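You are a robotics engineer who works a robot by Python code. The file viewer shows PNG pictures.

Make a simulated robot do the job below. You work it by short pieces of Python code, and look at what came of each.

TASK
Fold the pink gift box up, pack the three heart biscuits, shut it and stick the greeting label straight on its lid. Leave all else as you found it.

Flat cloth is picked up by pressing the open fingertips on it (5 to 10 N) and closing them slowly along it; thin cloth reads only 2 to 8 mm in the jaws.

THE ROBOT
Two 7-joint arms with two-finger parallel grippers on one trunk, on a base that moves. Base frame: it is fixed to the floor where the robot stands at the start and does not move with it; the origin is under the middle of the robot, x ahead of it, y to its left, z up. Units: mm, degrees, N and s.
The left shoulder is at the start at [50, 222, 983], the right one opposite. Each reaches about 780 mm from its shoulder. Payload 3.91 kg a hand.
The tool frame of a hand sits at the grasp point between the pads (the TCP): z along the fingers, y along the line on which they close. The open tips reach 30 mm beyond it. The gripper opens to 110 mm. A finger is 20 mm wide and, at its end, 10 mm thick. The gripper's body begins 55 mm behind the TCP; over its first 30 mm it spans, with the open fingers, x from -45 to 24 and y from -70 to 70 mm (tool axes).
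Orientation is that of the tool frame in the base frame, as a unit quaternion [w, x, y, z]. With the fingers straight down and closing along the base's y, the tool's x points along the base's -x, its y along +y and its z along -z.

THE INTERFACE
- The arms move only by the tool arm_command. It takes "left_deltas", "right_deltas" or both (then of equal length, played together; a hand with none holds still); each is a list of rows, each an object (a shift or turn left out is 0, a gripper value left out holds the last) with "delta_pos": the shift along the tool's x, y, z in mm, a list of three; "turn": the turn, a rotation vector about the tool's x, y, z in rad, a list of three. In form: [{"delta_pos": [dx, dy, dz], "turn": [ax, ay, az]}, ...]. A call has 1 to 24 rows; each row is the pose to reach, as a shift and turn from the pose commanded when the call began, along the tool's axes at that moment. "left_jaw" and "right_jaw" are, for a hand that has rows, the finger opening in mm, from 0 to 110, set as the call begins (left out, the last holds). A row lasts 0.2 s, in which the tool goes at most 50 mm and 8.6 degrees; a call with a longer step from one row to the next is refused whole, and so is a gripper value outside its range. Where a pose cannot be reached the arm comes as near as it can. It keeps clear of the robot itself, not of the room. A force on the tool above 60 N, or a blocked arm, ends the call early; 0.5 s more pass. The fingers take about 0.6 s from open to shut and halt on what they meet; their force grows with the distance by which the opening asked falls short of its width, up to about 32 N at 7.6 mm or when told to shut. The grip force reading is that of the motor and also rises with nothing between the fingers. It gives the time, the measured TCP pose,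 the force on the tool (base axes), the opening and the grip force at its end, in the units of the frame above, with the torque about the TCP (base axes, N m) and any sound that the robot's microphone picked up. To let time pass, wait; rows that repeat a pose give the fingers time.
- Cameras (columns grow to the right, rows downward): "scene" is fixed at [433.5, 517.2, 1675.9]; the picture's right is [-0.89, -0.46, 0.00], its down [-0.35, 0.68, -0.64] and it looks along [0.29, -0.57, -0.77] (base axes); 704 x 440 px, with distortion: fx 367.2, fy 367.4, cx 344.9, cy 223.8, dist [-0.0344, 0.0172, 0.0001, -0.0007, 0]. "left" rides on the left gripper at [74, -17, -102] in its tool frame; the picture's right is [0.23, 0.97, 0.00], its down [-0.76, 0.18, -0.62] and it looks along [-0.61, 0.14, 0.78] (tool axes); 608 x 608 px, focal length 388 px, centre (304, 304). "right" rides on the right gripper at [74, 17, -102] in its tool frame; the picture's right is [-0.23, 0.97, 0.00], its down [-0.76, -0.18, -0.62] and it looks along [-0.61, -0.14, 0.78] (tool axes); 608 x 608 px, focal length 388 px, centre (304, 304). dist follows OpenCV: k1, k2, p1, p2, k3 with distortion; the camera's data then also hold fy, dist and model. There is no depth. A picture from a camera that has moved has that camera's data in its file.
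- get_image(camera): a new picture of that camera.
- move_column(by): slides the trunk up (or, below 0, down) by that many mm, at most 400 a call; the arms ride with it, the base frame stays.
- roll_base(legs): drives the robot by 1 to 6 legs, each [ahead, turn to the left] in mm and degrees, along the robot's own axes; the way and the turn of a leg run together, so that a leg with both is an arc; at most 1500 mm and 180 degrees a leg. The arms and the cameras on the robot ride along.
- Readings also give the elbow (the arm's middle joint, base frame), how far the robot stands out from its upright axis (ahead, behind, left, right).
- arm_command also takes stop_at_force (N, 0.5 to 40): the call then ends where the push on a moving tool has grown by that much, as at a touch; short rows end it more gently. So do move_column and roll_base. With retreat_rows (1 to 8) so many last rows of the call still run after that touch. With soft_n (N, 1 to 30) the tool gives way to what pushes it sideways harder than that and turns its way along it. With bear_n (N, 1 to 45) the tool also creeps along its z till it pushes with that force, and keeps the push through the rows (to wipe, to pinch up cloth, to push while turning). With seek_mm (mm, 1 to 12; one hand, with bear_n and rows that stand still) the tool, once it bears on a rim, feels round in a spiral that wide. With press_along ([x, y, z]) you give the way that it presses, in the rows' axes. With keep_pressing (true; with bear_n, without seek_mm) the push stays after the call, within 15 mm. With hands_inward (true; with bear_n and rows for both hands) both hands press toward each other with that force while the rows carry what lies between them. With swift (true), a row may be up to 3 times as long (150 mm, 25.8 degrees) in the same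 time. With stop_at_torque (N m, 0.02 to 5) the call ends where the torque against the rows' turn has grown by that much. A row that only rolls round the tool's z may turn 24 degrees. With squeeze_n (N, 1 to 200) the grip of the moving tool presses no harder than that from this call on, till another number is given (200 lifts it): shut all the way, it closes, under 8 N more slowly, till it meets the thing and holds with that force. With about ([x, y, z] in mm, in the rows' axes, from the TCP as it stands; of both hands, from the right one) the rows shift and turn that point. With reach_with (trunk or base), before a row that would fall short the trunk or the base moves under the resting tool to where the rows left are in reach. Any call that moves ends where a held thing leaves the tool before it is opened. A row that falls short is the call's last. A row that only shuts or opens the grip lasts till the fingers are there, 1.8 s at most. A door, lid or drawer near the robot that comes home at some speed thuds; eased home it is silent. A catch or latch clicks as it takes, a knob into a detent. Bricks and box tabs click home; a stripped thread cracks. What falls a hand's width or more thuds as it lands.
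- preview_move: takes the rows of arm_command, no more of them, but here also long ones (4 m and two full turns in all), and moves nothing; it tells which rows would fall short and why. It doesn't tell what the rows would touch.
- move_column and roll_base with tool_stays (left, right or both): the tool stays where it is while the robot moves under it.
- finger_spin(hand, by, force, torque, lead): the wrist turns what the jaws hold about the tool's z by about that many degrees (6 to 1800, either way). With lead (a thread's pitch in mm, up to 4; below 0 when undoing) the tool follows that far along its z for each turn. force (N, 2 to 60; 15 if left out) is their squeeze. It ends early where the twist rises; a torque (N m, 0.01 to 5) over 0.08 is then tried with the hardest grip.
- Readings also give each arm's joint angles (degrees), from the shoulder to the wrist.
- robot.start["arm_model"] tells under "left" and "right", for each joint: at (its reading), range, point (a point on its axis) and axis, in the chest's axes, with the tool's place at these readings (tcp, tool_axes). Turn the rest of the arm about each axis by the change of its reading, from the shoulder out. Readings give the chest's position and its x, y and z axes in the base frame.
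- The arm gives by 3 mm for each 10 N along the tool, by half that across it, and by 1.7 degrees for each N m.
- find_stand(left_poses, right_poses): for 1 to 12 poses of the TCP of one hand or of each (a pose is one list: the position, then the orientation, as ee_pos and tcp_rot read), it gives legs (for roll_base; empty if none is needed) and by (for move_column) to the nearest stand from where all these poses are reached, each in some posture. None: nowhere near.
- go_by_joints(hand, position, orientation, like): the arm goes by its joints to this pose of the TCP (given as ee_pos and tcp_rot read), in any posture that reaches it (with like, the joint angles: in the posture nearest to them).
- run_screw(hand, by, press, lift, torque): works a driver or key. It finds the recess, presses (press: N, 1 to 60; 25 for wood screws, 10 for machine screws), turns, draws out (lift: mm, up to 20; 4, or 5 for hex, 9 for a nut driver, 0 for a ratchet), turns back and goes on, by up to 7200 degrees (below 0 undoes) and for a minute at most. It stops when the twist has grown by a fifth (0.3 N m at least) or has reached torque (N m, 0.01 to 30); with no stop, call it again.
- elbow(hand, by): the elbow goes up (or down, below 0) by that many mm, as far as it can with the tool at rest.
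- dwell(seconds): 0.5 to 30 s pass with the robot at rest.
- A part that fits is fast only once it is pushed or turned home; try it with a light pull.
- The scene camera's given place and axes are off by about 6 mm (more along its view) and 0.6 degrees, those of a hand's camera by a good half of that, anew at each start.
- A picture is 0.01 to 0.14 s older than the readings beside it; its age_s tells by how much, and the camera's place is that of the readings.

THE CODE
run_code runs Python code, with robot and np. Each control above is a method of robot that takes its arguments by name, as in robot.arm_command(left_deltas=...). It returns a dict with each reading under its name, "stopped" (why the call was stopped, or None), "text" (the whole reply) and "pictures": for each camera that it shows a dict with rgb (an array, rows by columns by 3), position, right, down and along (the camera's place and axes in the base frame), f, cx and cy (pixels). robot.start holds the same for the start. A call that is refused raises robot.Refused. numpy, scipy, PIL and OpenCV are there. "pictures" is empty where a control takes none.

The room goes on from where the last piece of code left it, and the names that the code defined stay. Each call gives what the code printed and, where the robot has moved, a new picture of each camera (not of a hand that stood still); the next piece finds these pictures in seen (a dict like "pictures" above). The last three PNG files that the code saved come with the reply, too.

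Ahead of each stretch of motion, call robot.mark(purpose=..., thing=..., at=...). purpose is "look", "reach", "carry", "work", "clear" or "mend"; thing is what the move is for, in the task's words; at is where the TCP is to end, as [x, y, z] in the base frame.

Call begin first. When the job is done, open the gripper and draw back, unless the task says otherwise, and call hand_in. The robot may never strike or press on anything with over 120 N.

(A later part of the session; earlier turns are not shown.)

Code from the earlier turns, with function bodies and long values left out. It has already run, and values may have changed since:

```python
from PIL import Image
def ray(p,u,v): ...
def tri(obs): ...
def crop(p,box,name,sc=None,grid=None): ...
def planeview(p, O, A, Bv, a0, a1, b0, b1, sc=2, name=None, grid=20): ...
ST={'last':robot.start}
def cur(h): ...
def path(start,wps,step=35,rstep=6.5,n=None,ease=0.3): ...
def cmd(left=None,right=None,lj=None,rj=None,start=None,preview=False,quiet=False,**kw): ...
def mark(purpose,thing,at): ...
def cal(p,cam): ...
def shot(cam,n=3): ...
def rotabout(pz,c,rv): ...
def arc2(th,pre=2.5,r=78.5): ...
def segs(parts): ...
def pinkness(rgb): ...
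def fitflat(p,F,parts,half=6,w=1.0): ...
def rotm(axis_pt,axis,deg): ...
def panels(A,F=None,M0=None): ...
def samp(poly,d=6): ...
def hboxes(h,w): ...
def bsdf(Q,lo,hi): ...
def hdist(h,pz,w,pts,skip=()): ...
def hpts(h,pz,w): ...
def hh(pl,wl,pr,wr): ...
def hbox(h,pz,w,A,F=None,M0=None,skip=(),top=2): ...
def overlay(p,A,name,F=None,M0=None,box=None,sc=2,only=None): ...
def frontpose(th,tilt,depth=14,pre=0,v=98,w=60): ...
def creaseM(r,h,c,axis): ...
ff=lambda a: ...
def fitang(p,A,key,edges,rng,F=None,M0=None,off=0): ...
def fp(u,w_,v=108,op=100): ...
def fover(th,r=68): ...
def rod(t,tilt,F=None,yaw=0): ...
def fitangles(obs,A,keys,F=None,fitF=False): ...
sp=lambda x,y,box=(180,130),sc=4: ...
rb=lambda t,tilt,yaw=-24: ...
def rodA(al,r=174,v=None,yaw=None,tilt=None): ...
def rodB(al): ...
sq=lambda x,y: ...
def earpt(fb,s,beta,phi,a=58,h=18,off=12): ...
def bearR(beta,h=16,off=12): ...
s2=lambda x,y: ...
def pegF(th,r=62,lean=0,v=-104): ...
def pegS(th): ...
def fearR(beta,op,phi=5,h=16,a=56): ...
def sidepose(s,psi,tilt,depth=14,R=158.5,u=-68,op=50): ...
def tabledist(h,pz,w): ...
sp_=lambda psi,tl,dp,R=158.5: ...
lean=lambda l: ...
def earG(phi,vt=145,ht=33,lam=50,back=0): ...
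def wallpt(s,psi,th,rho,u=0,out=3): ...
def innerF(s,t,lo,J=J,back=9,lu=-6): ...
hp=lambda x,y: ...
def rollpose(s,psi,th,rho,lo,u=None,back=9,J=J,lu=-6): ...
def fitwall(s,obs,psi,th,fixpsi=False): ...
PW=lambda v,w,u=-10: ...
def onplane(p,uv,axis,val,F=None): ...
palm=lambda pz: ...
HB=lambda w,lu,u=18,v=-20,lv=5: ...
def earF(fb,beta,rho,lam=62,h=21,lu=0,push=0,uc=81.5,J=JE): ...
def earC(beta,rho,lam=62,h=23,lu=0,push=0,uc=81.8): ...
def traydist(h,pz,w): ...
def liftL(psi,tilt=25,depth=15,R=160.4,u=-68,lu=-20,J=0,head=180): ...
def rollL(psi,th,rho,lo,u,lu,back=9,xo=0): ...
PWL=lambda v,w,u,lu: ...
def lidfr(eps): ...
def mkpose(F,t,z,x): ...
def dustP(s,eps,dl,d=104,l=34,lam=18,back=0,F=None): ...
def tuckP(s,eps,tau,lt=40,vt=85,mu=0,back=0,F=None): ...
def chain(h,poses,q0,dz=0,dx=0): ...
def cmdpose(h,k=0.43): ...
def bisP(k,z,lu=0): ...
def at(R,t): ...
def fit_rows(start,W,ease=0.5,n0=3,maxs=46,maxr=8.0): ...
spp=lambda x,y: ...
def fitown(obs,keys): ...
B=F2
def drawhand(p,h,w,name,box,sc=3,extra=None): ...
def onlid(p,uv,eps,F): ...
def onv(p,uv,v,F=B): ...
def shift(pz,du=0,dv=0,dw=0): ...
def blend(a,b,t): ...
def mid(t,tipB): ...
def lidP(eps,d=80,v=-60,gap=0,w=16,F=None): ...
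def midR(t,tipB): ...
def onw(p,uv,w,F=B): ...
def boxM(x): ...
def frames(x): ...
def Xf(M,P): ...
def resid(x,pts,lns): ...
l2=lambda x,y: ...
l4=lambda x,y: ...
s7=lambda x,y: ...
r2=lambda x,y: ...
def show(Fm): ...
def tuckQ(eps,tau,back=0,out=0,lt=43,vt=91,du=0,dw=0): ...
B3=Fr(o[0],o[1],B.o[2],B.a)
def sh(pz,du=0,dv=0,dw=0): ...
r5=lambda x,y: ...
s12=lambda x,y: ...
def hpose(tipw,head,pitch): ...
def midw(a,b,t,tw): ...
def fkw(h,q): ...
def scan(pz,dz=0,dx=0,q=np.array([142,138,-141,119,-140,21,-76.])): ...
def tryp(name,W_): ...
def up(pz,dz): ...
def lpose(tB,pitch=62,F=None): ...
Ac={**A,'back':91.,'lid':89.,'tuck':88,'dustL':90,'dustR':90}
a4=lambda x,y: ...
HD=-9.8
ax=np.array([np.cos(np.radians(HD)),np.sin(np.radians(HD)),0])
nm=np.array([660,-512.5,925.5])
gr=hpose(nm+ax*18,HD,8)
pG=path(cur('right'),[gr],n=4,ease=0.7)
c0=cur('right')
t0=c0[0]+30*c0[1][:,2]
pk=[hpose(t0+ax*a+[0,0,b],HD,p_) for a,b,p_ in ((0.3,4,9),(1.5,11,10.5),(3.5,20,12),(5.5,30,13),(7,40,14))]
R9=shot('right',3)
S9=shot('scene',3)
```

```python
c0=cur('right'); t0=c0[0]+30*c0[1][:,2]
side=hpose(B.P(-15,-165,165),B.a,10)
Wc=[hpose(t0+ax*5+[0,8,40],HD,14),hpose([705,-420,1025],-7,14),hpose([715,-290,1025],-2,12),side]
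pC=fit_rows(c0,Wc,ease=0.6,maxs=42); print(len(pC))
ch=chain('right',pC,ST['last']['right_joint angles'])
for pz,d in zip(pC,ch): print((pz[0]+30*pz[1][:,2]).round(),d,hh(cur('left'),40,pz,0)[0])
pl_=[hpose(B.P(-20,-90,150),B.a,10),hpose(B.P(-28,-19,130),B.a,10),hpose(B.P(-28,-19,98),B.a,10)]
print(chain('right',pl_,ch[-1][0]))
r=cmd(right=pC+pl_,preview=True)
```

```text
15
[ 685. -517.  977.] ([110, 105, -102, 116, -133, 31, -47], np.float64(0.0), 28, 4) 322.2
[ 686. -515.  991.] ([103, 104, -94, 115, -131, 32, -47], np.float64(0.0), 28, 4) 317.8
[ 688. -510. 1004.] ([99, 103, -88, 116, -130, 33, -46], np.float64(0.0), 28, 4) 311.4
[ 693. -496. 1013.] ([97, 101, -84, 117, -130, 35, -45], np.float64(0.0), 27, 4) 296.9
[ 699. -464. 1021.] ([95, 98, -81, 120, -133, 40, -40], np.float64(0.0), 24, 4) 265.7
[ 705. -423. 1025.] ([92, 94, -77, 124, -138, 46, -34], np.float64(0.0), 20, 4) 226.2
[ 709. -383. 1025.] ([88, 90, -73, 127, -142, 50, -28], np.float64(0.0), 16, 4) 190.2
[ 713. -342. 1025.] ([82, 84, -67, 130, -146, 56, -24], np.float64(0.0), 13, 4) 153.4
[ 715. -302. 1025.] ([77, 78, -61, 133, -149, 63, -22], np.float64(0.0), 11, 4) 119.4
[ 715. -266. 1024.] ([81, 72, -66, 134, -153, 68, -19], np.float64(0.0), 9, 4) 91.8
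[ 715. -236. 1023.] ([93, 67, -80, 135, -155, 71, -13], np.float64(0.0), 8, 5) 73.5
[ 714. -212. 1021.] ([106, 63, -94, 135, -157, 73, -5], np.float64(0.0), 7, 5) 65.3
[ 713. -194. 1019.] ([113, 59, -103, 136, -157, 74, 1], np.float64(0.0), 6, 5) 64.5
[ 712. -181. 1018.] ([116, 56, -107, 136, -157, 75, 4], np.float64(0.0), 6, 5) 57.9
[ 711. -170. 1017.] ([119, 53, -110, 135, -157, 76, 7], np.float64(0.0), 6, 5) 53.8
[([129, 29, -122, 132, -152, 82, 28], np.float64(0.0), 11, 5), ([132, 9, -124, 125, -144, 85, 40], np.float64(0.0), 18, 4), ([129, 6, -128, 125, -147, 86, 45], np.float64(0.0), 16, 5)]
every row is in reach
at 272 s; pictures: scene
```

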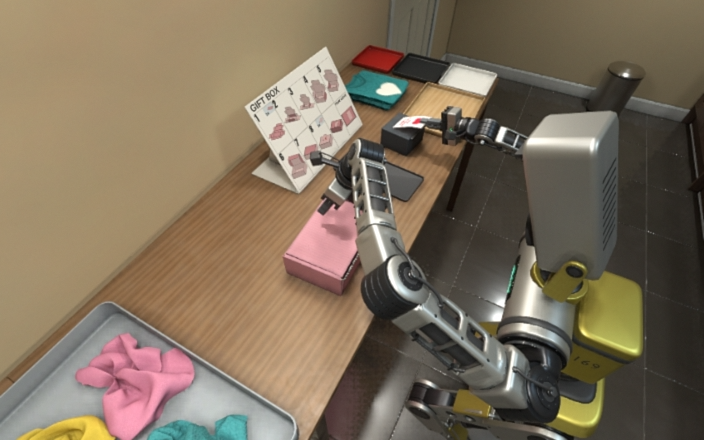

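```python
mark('carry','greeting label',side)
r=cmd(right=pC)
L9=shot('left',3); R9=shot('right',3); S9=shot('scene',3); crop(R9,(160,40,400,340),'a.png',3)
```

```text
t=275.1 stopped=None
  left: tipB=[ 42.  -13.3 146.4] zB=[ 0.466  0.006 -0.885] head=0.2 F_B=[-0.4 -0.4 -0.2] T_B=[ 0.03 -0.01 -0.03] w=39.7 g=0.0 q=[121, 4, -103, 66, -82, 81, 62]
  right: tipB=[ -15.  -164.3  163.9] zB=[ 0.985 -0.004 -0.171] head=89.8 F_B=[-0.6  0.   0.3] T_B=[-0.01  0.   -0.01] w=0.1 g=30.4 q=[123, 51, -116, 136, -159, 75, 11]
  > right joints allow a turn about the tool's z of: [190.0, -210.0]
at 275 s; pictures: scene, right, a.png
```

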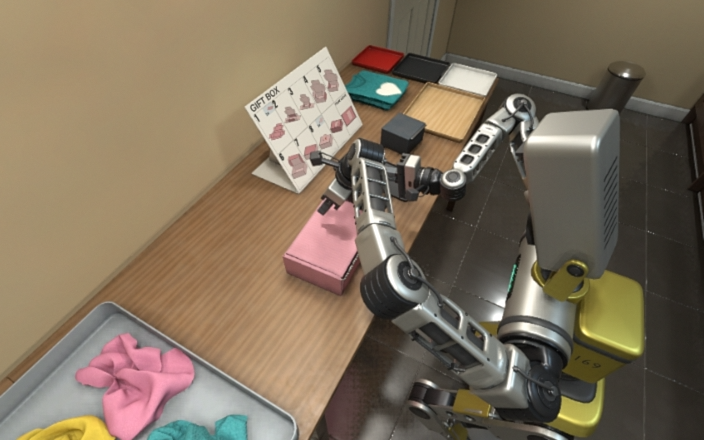

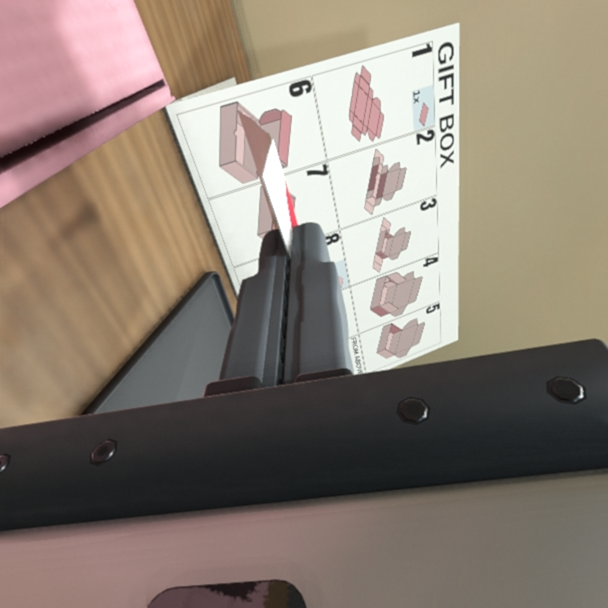

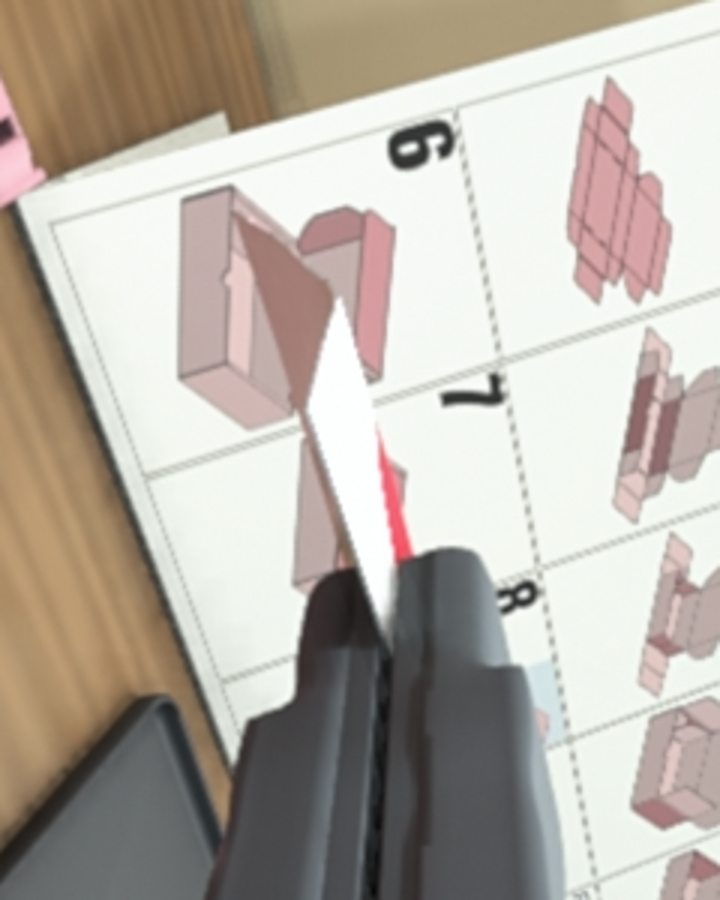

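```python
Image.fromarray(L9['rgb']).save('a.png')
pz=cur('right')
def ontool(p,uv,x,pz):
    d=ray(p,*uv); d=d[1] if isinstance(d,tuple) else d; c_=pz[1].T@(np.array(p['position'])-pz[0]); d=pz[1].T@d; return (c_+d*(x-c_[0])/d[0]).round(1)
a3=lambda x,y: sp(x,y,(160,40),3)
for x in (36,38,40): print(x,[ontool(R9,a3(*xy),x,pz).tolist() for xy in [(307,405),(339,298),(320,272),(280,243),(234,210)]])
```

```text
36 [[36.0, -2.9, 16.1], [36.0, -1.9, 51.6], [36.0, -5.4, 66.3], [36.0, -13.4, 89.0], [36.0, -25.3, 122.7]]
38 [[38.0, -1.8, 10.1], [38.0, -0.8, 43.7], [38.0, -4.2, 57.7], [38.0, -11.7, 79.2], [38.0, -23.0, 111.2]]
40 [[40.0, -0.6, 4.1], [40.0, 0.3, 35.9], [40.0, -2.9, 49.1], [40.0, -10.1, 69.4], [40.0, -20.7, 99.6]]
at 275 s; pictures: a.png
```

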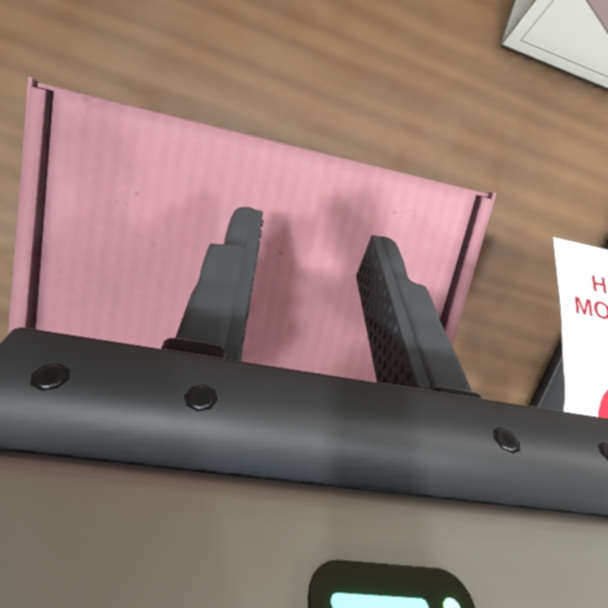

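```python
fl,e_=tri([(L9,554,237),(R9,*a3(234,210))]); print(B.inv(fl).round(1),e_,((fl-pz[0])@pz[1]).round(1))
c0=cur('right')
over=hpose(B.P(-17.5,-18.5,135),B.a,10)
pO=fit_rows(c0,[hpose(B.P(-16,-115,144),B.a,10),over],ease=0.7,maxs=36); print(len(pO))
for p_ in pO: print(B.inv(p_[0]+30*p_[1][:,2]).round(),hh(cur('left'),40,p_,0),hdist('right',p_,0,hpts('left',cur('left'),40)))
low=hpose(B.P(-28,-18.5,95),B.a,10)
for u in (58,40,20,5,-10):
    pl_=lpose([u,-18.5,85]); print(u,hh(pl_,40,low,0),hdist('right',low,0,hpts('left',pl_,40)))
print(hbox('right',low,0,Ac,B3,top=2))
r=cmd(right=pO+[low],preview=True)
```

```text
[  69.8 -128.2  123.9] [0.01492040076479819, 0.014920400764681407] [ 36.4 -24.9 120.3]
7
[ -15. -157.  160.] (np.float64(52.3), 'blk') (np.float64(52.4), 'cam')
[ -16. -140.  152.] (np.float64(42.2), 'body') (np.float64(42.4), 'body')
[ -16. -111.  143.] (np.float64(32.4), 'body') (np.float64(32.6), 'body')
[-17. -76. 138.] (np.float64(19.0), 'blk') (np.float64(19.2), 'body')
[-17. -46. 136.] (np.float64(15.5), 'blk') (np.float64(15.6), 'body')
[-17. -27. 135.] (np.float64(16.0), 'blk') (np.float64(16.1), 'body')
[-17. -19. 135.] (np.float64(16.2), 'blk') (np.float64(16.2), 'body')
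58 (np.float64(29.1), 'blk') (np.float64(29.2), 'body')
40 (np.float64(13.2), 'blk') (np.float64(13.2), 'body')
20 (np.float64(-4.4), 'blk') (np.float64(-2.3), 'body')
5 (np.float64(-16.8), 'blk') (np.float64(-10.3), 'body')
-10 (np.float64(-15.2), 'blk') (np.float64(-18.3), 'body')
lid/F-:6.7 tuck/F-:7.6
every row is in reach
at 275 s; pictures: scene
```

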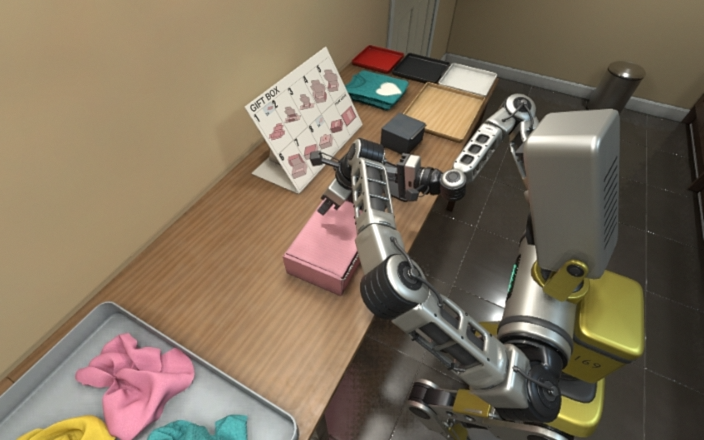

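```python
over=hpose(B.P(-17.5,-17,135),B.a,10)
pO=fit_rows(c0,[hpose(B.P(-16,-115,144),B.a,10),over],ease=0.7,maxs=36)
hov2=lpose([60,-18.5,142],pitch=73)
pH=path(cur('left'),[hov2],n=len(pO),ease=0.7)
print([hh(a,40,b,0) for a,b in zip(pH,pO)])
print(chain('left',[hov2,lpose([68,-18.5,83],73),lpose([20,-18.5,83],73),lpose([-35,-18.5,83],73)],ST['last']['left_joint angles']))
for u in (58,40,20,5): print(u,hh(lpose([u,-18.5,83],73),40,low,0))
r=cmd(left=pH,right=pO,preview=True)
if 'every row' in r['text']:
    mark('carry','greeting label',over)
    r=cmd(left=pH,right=pO)
    L9=shot('left',3); R9=shot('right',3)
    planeview(L9,B.P(0,0,80.4),-B.R[:,1],B.R[:,0],-130,130,-80,110,sc=4,name='b.png',grid=20)
```

```text
[(np.float64(54.4), 'blk'), (np.float64(46.5), 'body'), (np.float64(45.8), 'body'), (np.float64(38.9), 'blk'), (np.float64(46.8), 'blk'), (np.float64(51.9), 'blk'), (np.float64(54.1), 'blk')]
[([115, -7, -100, 39, -77, 90, 46], np.float64(0.0), 16, 2), ([109, -4, -98, 46, -83, 86, 50], np.float64(0.0), 19, 2), ([113, 3, -100, 65, -81, 84, 62], np.float64(0.0), 26, 2), ([117, 8, -100, 81, -79, 83, 73], np.float64(0.0), 30, 2)]
58 (np.float64(49.1), 'body')
40 (np.float64(39.5), 'blk')
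20 (np.float64(20.4), 'blk')
5 (np.float64(6.0), 'blk')
every row is in reach
t=276.9 stopped=None
  left: tipB=[ 60.1 -17.3 141.9] zB=[ 0.293 -0.004 -0.956] head=-0.2 F_B=[ 0.5 -0.8 -0.1] T_B=[ 0.01 -0.02 -0.01] w=39.7 g=0.2 q=[116, -7, -100, 39, -76, 90, 46]
  right: tipB=[-17.4 -17.6 133.5] zB=[ 0.985  0.002 -0.171] head=90.1 F_B=[-0.3 -0.5 -0.4] T_B=[-0.05  0.03  0.02] w=0.1 g=30.5 q=[114, 18, -109, 123, -154, 93, 22]
  > left joints allow a turn about the tool's z of: [210.0, -130.0]
  > right joints allow a turn about the tool's z of: [160.0, -160.0]
at 277 s; pictures: scene, right, left, b.png
```

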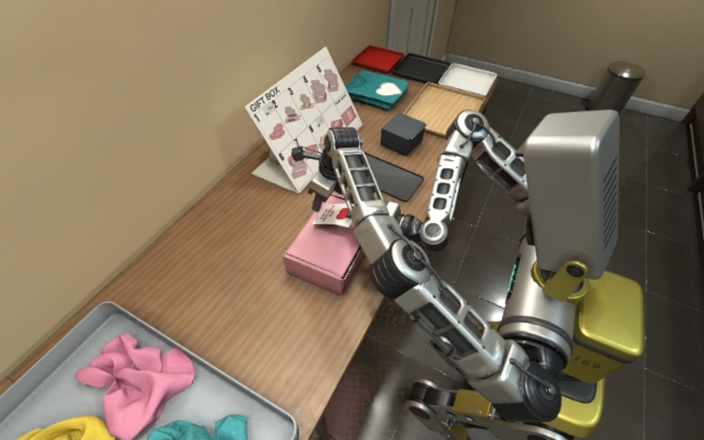

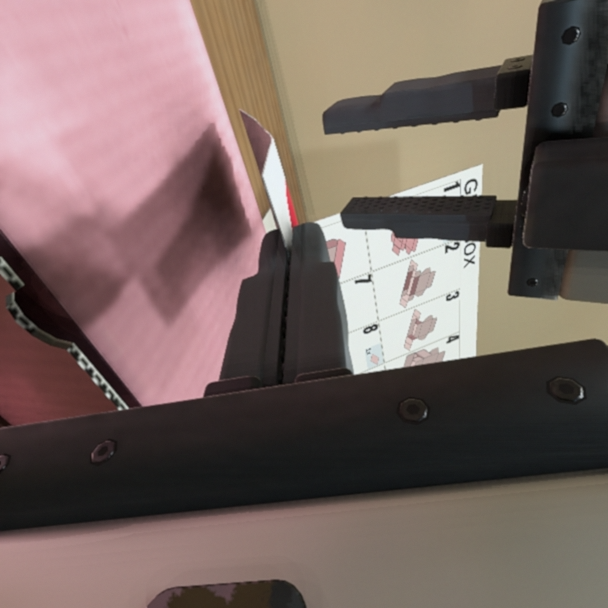

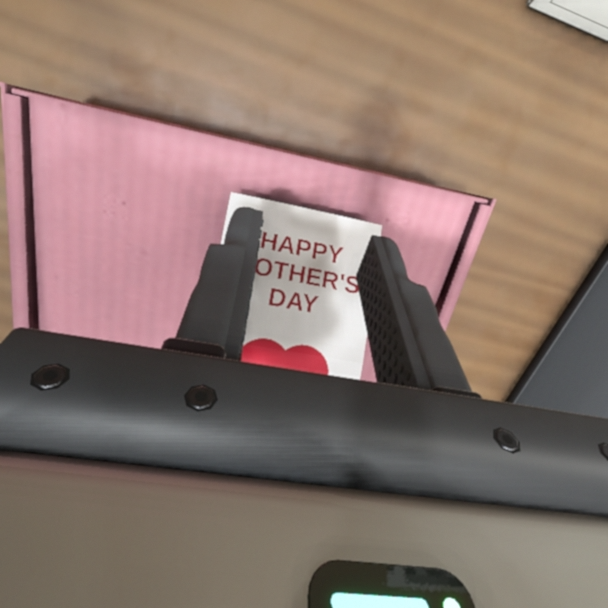

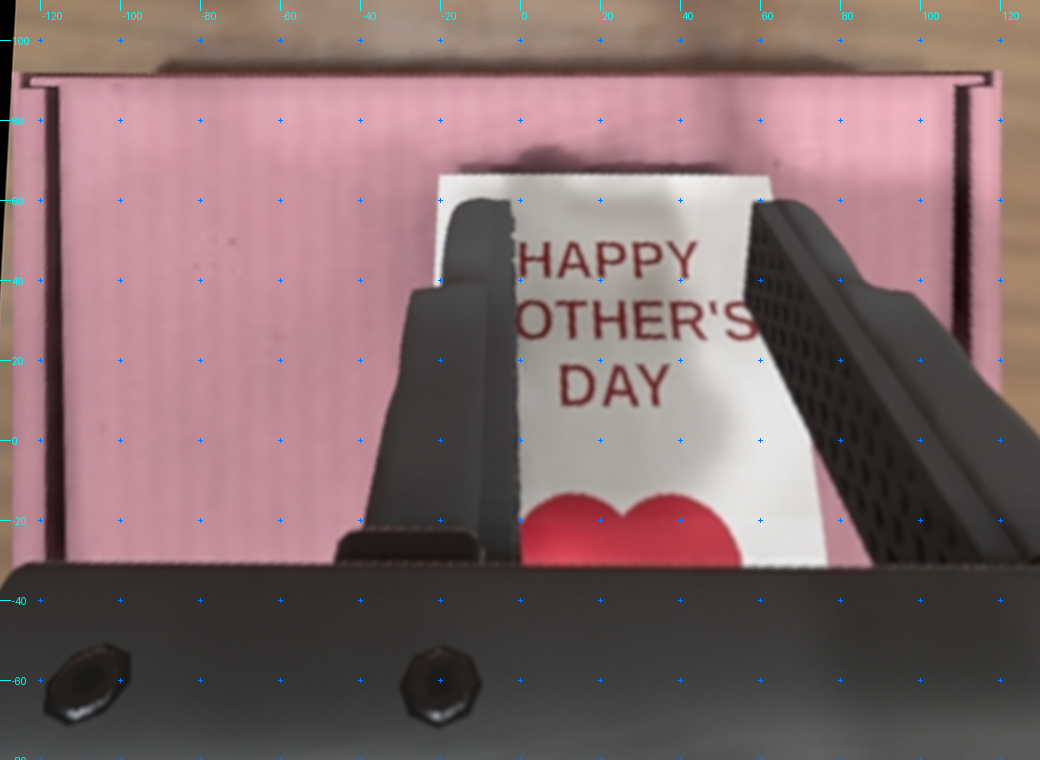

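```python
c0=cur('right'); t0=B.inv(c0[0]+30*c0[1][:,2]); print(t0)
vv=t0[1]+2.7
lay=[hpose(B.P(u,v,w),B.a+0.2,10) for u,v,w in ((-16,t0[1]+1.8,129),(-15.3,vv,121),(-18.6,vv,112),(-21.6,vv,103),(-23.3,vv,97),(-23.8,vv,94.5))]
hov3=lpose([69,-17.5,97],pitch=73)
pH=path(cur('left'),[hov3],n=len(lay),ease=0.9)
print([round(B.inv(p_[0]+30*p_[1][:,2])[2]) for p_ in pH],[hh(a,40,b,0)[0] for a,b in zip(pH,lay)])
mark('carry','greeting label',lay[-1])
r=cmd(left=pH,right=lay)
L9=shot('left',3); R9=shot('right',3)
planeview(L9,B.P(0,0,80.4),-B.R[:,1],B.R[:,0],-110,130,-40,110,sc=4,name='b.png',grid=20)
```

```text
[-17.36562274 -17.56852288 133.45693705]
[140, 133, 119, 106, 99, 97] [np.float64(54.2), np.float64(55.1), np.float64(59.5), np.float64(63.7), np.float64(64.2), np.float64(65.0)]
t=278.4 stopped=None
  left: tipB=[ 68.2 -20.2  96.8] zB=[ 0.293  0.001 -0.956] head=0.2 F_B=[-0.6 -0.5 -0.1] T_B=[0.02 0.02 0.02] w=39.7 g=0.0 q=[112, -6, -102, 42, -78, 85, 48]
  right: tipB=[-23.6 -12.8  96.3] zB=[ 0.986  0.004 -0.17 ] head=90.3 F_B=[-0.7 -0.1 -0.6] T_B=[-0.04  0.   -0.03] w=0.1 g=30.6 q=[113, 14, -116, 124, -157, 94, 30]
  > left joints allow a turn about the tool's z of: [220.0, -120.0]
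  > right joints allow a turn about the tool's z of: [150.0, -150.0]
at 278 s; pictures: scene, right, left, b.png
```

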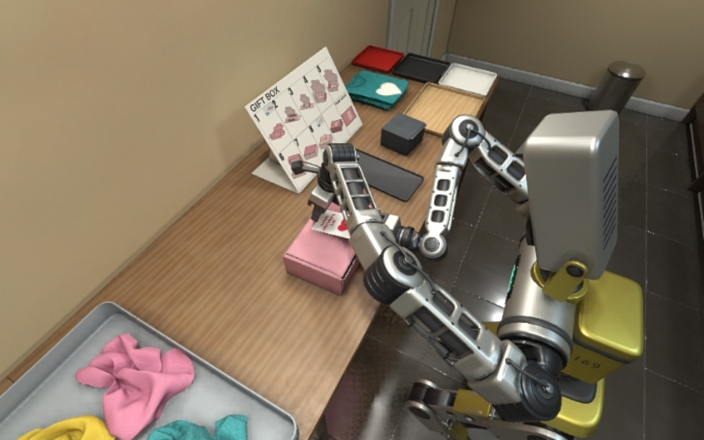

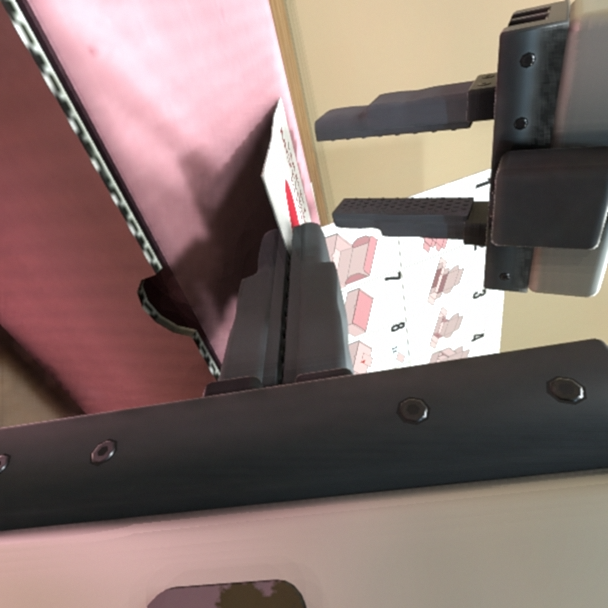

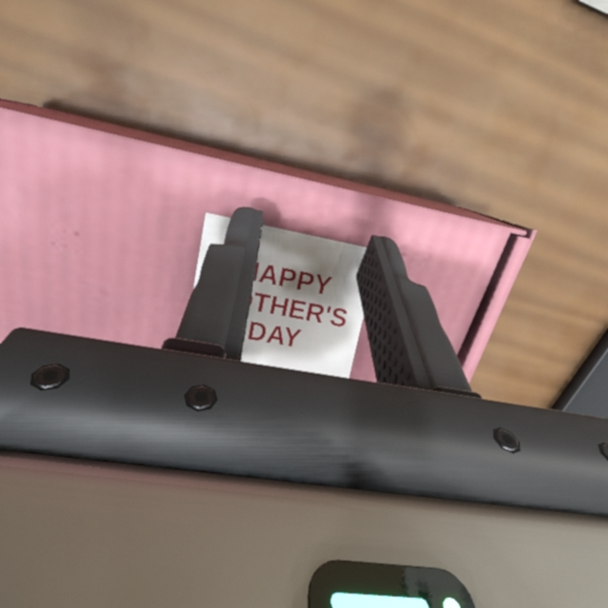

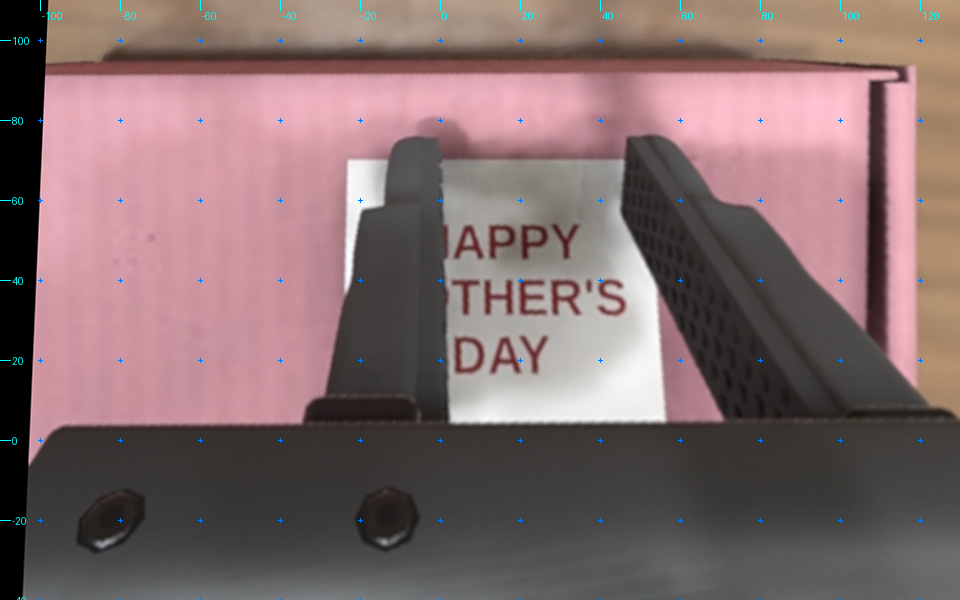

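```python
pp=[lpose([70,-16.5,90],73),lpose([70.5,-15.5,85],73),lpose([70.5,-15.5,81],73),lpose([70.5,-15.5,77],73)]
mark('work','greeting label',pp[2])
r=cmd(left=pp,stop_at_force=7)
L9=shot('left',3)
planeview(L9,B.P(0,0,80.4),-B.R[:,1],B.R[:,0],-110,130,-40,110,sc=4,name='b.png',grid=20)
```

```text
t=280.1 stopped=stopped in row 4 (left hand): the force on the tool changed by as much as was asked; the commanded pose now lies on the row's line, as far along as the tool got
  left: tipB=[ 71.4 -12.6  82.9] zB=[ 0.293 -0.002 -0.956] head=-0.2 F_B=[-0.2  0.3  1. ] T_B=[-0.03  0.   -0.01] w=39.7 g=0.0 q=[111, -4, -103, 45, -78, 84, 49]
  right: tipB=[-22.2 -14.   96.7] zB=[ 0.985 -0.    -0.171] head=90.0 F_B=[ 0.2  0.1 -1. ] T_B=[0.02 0.02 0.  ] w=0.1 g=30.1 q=[113, 14, -116, 124, -157, 94, 30]
  > left joints allow a turn about the tool's z of: [220.0, -120.0]
  > stopped in row 4 (left hand): the force on the tool changed by as much as was asked; the commanded pose now lies on the row's line, as far along as the tool got
at 280 s; pictures: scene, left, b.png
```

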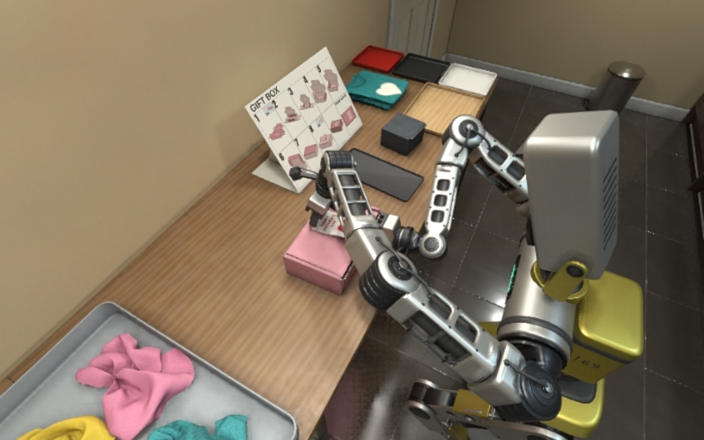

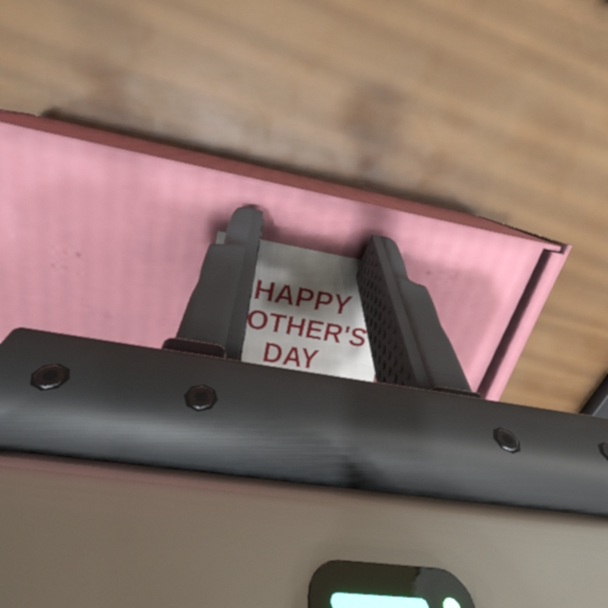

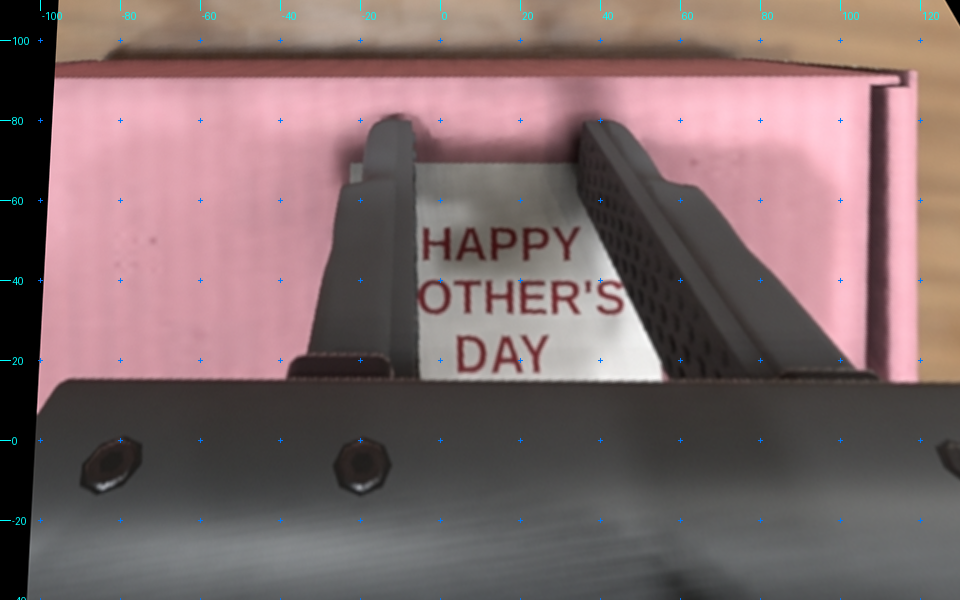

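```python
c0=cur('left'); dn=(c0[1].T@np.array([0,0,-1.])).round(3).tolist(); print(dn)
rows_=[c0]*4+[sh(c0,-a,-b,0) for a,b in ((3,.3),(9,1),(16,1.7),(22,2.2),(26,2.5),(27,2.5))]
mark('work','greeting label',rows_[-1])
r=cmd(left=rows_,bear_n=6,press_along=dn,keep_pressing=True)
L9=shot('left',3); R9=shot('right',2)
planeview(L9,B.P(0,0,80.4),-B.R[:,1],B.R[:,0],-110,130,-40,110,sc=4,name='b.png',grid=20); crop(R9,(160,40,400,340),'a.png',3)
```

```text
[-0.293, -0.001, 0.956]
t=282.3 stopped=None
  left: tipB=[ 44.5 -15.2  80.5] zB=[ 0.298 -0.002 -0.954] head=-0.2 F_B=[ 2.6 -0.1  6.9] T_B=[ 0.06 -0.09 -0.02] w=39.7 g=0.1 q=[113, 0, -103, 57, -79, 82, 56]
  right: tipB=[-22.7 -13.   97.1] zB=[ 0.985  0.005 -0.17 ] head=90.3 F_B=[-0.8  0.3  0.3] T_B=[ 0.1   0.01 -0.06] w=0.1 g=30.1 q=[113, 14, -116, 124, -157, 94, 30]
  > left joints allow a turn about the tool's z of: [220.0, -120.0]
at 282 s; pictures: scene, left, b.png, a.png
```

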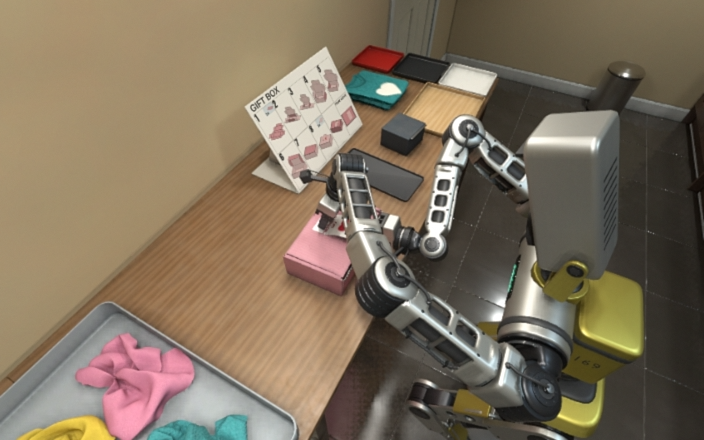

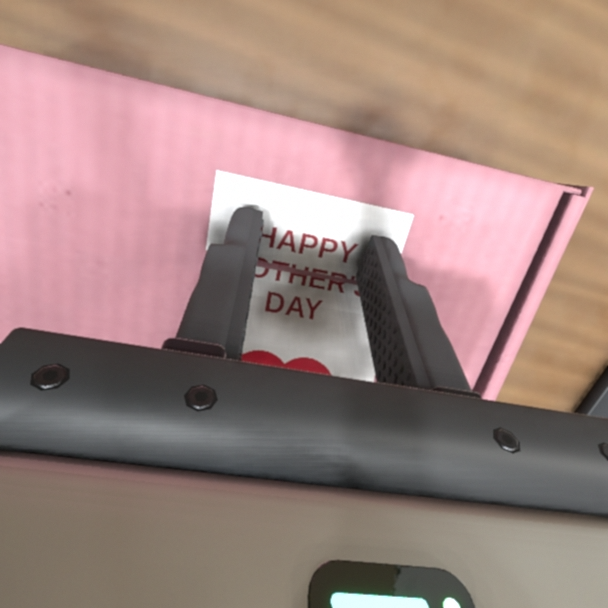

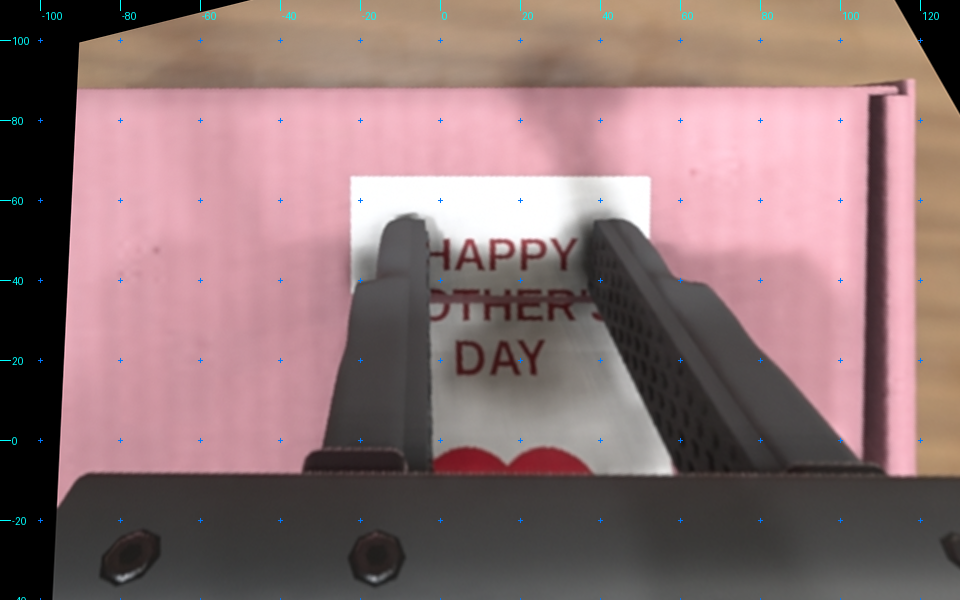

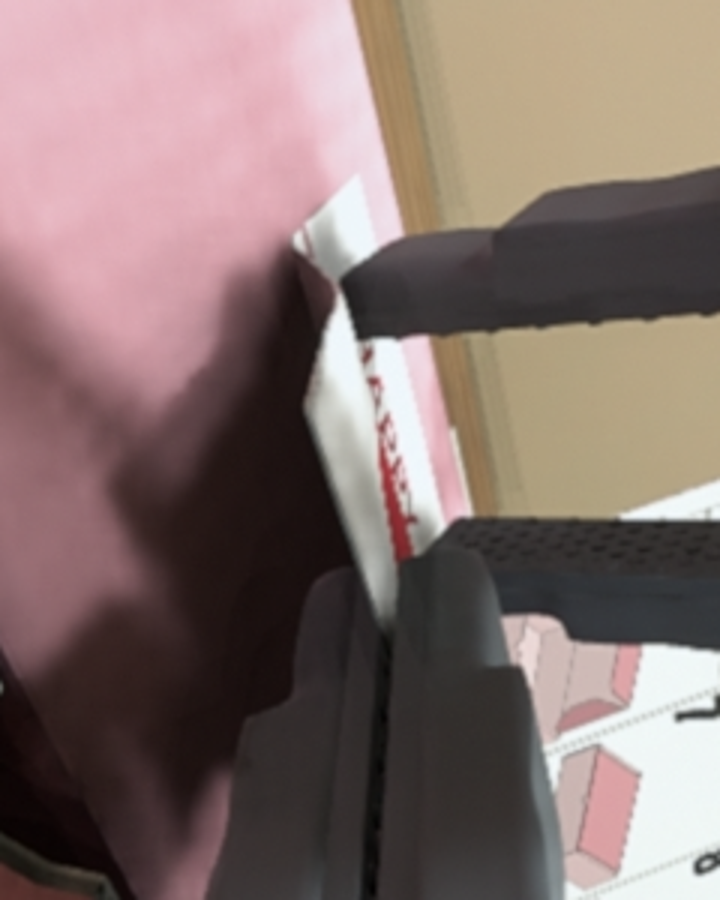

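```python
c0=cur('right'); t0=B.inv(c0[0]+30*c0[1][:,2]); print(t0)
o0=up(c0,2)
away=hpose(B.P(-50,-215,215),B.a,40)
Wo=[hpose(B.P(t0[0]-30,t0[1]-2,t0[2]+7),B.a,10),hpose(B.P(-66,-45,120),B.a,14),hpose(B.P(-62,-130,170),B.a,28),away]
pW=[o0,o0]+fit_rows(o0,Wo,ease=0.7,maxs=38); print(len(pW))
ch=chain('right',pW,ST['last']['right_joint angles'])
for p_,d in zip(pW,ch): print(B.inv(p_[0]+30*p_[1][:,2]).round(),hbox('right',p_,8,Ac,B3,top=1),hh(cur('left'),40,p_,8),d)
r=cmd(right=pW,preview=True)
```

```text
[-22.66273413 -12.96452533  97.08854196]
14
[-23. -13.  99.] lid/F-:6.7 (np.float64(34.1), 'body') ([128, 5, -128, 124, -148, 86, 45], np.float64(0.0), 16, 5)
[-23. -13.  99.] lid/F-:6.7 (np.float64(34.1), 'body') ([128, 5, -128, 124, -148, 86, 45], np.float64(0.0), 16, 5)
[-32. -13. 100.] lid/F-:7.3 (np.float64(35.2), 'body') ([129, 4, -128, 125, -147, 87, 46], np.float64(0.0), 17, 5)
[-44. -14. 101.] front/F-:9.6 (np.float64(37.5), 'body') ([131, 4, -127, 127, -145, 88, 48], np.float64(0.0), 16, 4)
[-56. -17. 106.] lid/f-:14.4 (np.float64(41.2), 'body') ([132, 5, -126, 130, -143, 89, 48], np.float64(0.0), 14, 4)
[-66. -42. 118.] lid/f-:27.0 (np.float64(39.9), 'blk') ([132, 14, -122, 135, -142, 88, 41], np.float64(0.0), 9, 4)
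[-66. -69. 134.] lid/f-:43.1 (np.float64(31.8), 'blk') ([130, 26, -115, 137, -139, 86, 28], np.float64(0.0), 7, 4)
[ -64. -101.  153.] inR/f-:61.8 (np.float64(28.5), 'body') ([127, 38, -106, 137, -132, 84, 13], np.float64(0.0), 7, 4)
[ -62. -132.  171.] sideR/f-:80.3 (np.float64(41.9), 'body') ([125, 47, -98, 134, -123, 82, 0], np.float64(0.0), 9, 4)
[ -59. -160.  187.] sideR/f-:100.0 (np.float64(66.5), 'body') ([124, 53, -93, 130, -115, 82, -11], np.float64(0.0), 13, 4)
[ -56. -183.  199.] sideR/f-:119.5 (np.float64(64.8), 'wrist') ([124, 56, -90, 126, -109, 82, -19], np.float64(0.0), 17, 4)
[ -53. -199.  207.] sideR/f-:134.1 (np.float64(65.3), 'wrist') ([124, 57, -89, 123, -105, 83, -24], np.float64(0.0), 20, 4)
[ -51. -209.  212.] sideR/f-:143.6 (np.float64(68.6), 'wrist') ([124, 58, -88, 121, -103, 83, -27], np.float64(0.0), 22, 4)
[ -50. -215.  215.] sideR/f-:149.9 (np.float64(71.8), 'wrist') ([125, 59, -88, 120, -102, 84, -29], np.float64(0.0), 24, 4)
every row is in reach
at 282 s; pictures: scene
```

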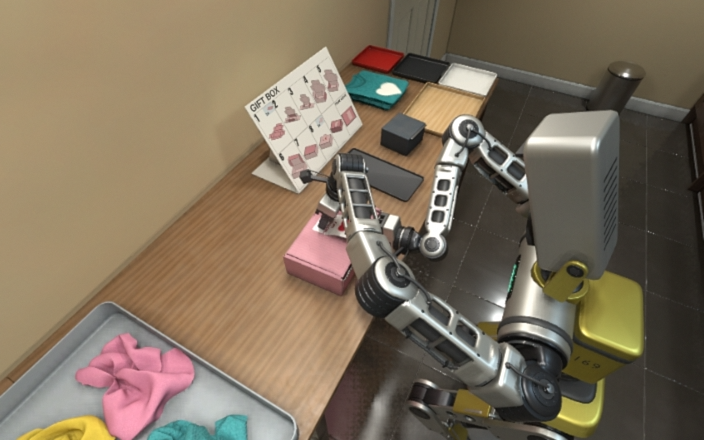

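```python
away=hpose(B.P(-50,-250,205),B.a,40)
Wo=[hpose(B.P(t0[0]-30,t0[1]-2,t0[2]+7),B.a,10),hpose(B.P(-66,-50,116),B.a,13),hpose(B.P(-62,-145,155),B.a,26),away]
pW=[o0,o0]+fit_rows(o0,Wo,ease=0.7,maxs=40)
print(min(hh(cur('left'),40,p_,8)[0] for p_ in pW),hh(lpose([-35,-15,81],73),40,away,8))
r=cmd(right=pW,preview=True)
if 'every row' in r['text']:
    mark('clear','greeting label',away)
    r=cmd(right=pW,rj=8)
    L9=shot('left',3); S9=shot('scene',3); Image.fromarray(L9['rgb']).save('a.png'); crop(S9,(270,165,405,300),'b.png',7)
```

```text
34.1 (np.float64(92.0), 'wrist')
every row is in reach
t=286.5 stopped=None
  left: tipB=[ 44.2 -15.5  81.6] zB=[ 0.295  0.    -0.956] head=-0.2 F_B=[ 1.4 -0.7  4.8] T_B=[ 0.03 -0.09 -0.01] w=39.5 g=0.0 q=[113, 0, -103, 57, -78, 83, 56]
  right: tipB=[ -51.1 -251.3  205.5] zB=[ 0.765 -0.002 -0.644] head=89.7 F_B=[-0.6 -0.8  0.4] T_B=[-0.03  0.02  0.01] w=8.0 g=0.0 q=[141, 64, -108, 120, -98, 74, -33]
  > right joints allow a turn about the tool's z of: [200.0, -140.0]
at 287 s; pictures: scene, right, a.png, b.png
```

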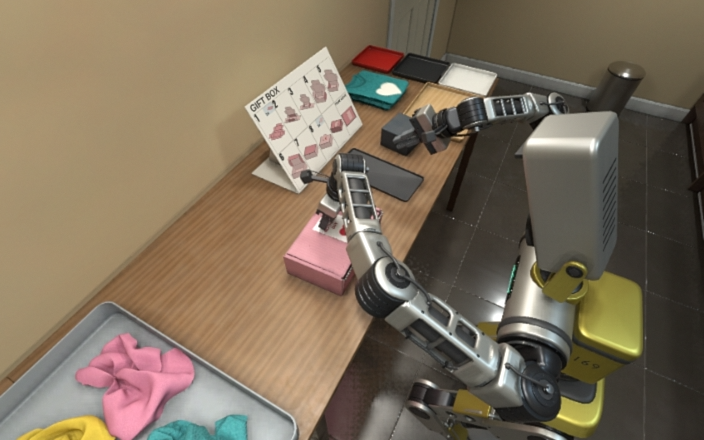

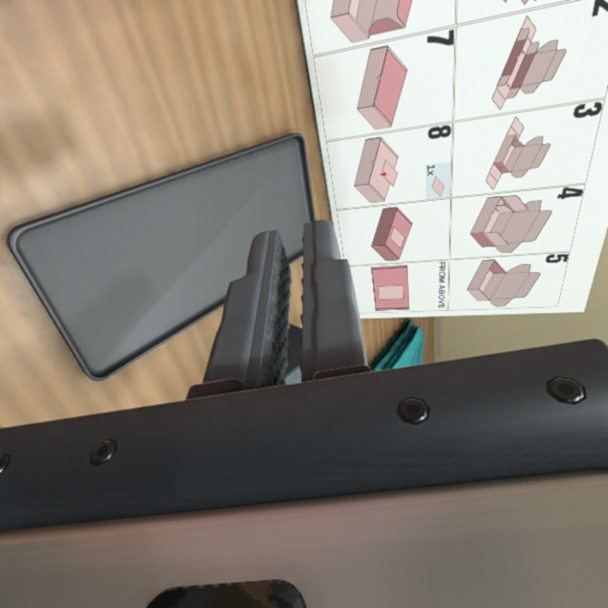

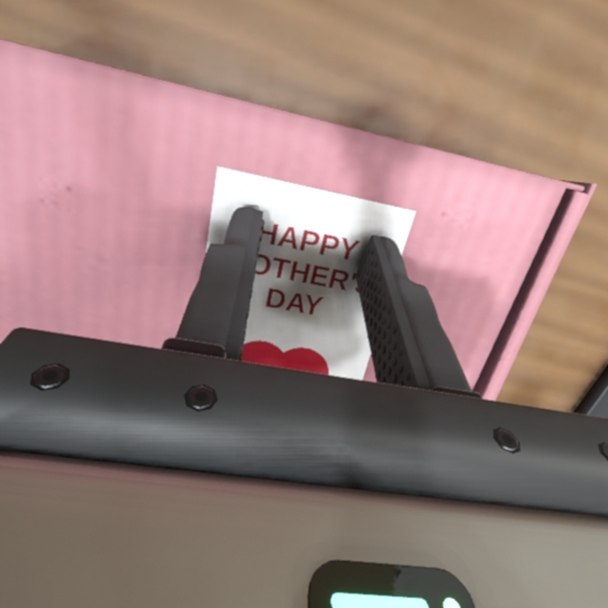

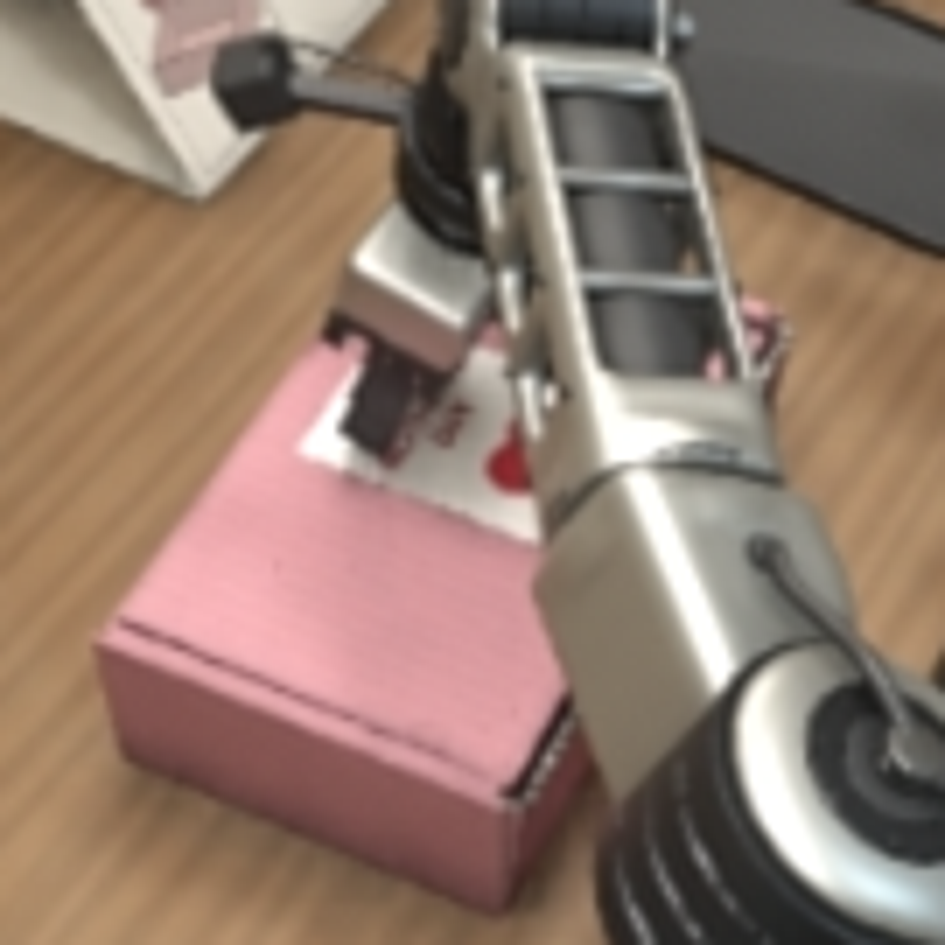

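```python
c0=cur('left'); dn=(c0[1].T@np.array([0,0,-1.])).round(3).tolist()
n=14; t=np.arange(1,n+1)/n; t=t-0.6*np.sin(2*np.pi*t)/(2*np.pi)
rows_=[sh(c0,-76*a,0,0) for a in t]; rows_+=[rows_[-1]]
mark('work','greeting label',rows_[-1])
r=cmd(left=rows_,bear_n=6,press_along=dn)
L9=shot('left',3)
planeview(L9,B.P(0,0,80.4),-B.R[:,1],B.R[:,0],-110,130,-90,110,sc=4,name='b.png',grid=20)
```

```text
t=289.7 stopped=None
  left: tipB=[-31.2 -16.1  80.9] zB=[ 0.298 -0.002 -0.954] head=-0.2 F_B=[ 3.1 -0.6  4.9] T_B=[-0.   -0.07  0.  ] w=39.5 g=0.1 q=[118, 8, -101, 81, -78, 82, 72]
  right: tipB=[ -50.8 -251.2  205.6] zB=[ 0.765 -0.002 -0.644] head=89.7 F_B=[ 0.4 -0.5 -0.6] T_B=[-0.01 -0.02 -0.02] w=8.0 g=0.2 q=[141, 64, -108, 120, -98, 74, -33]
  > left joints allow a turn about the tool's z of: [240.0, -100.0]
at 290 s; pictures: scene, left, b.png
```

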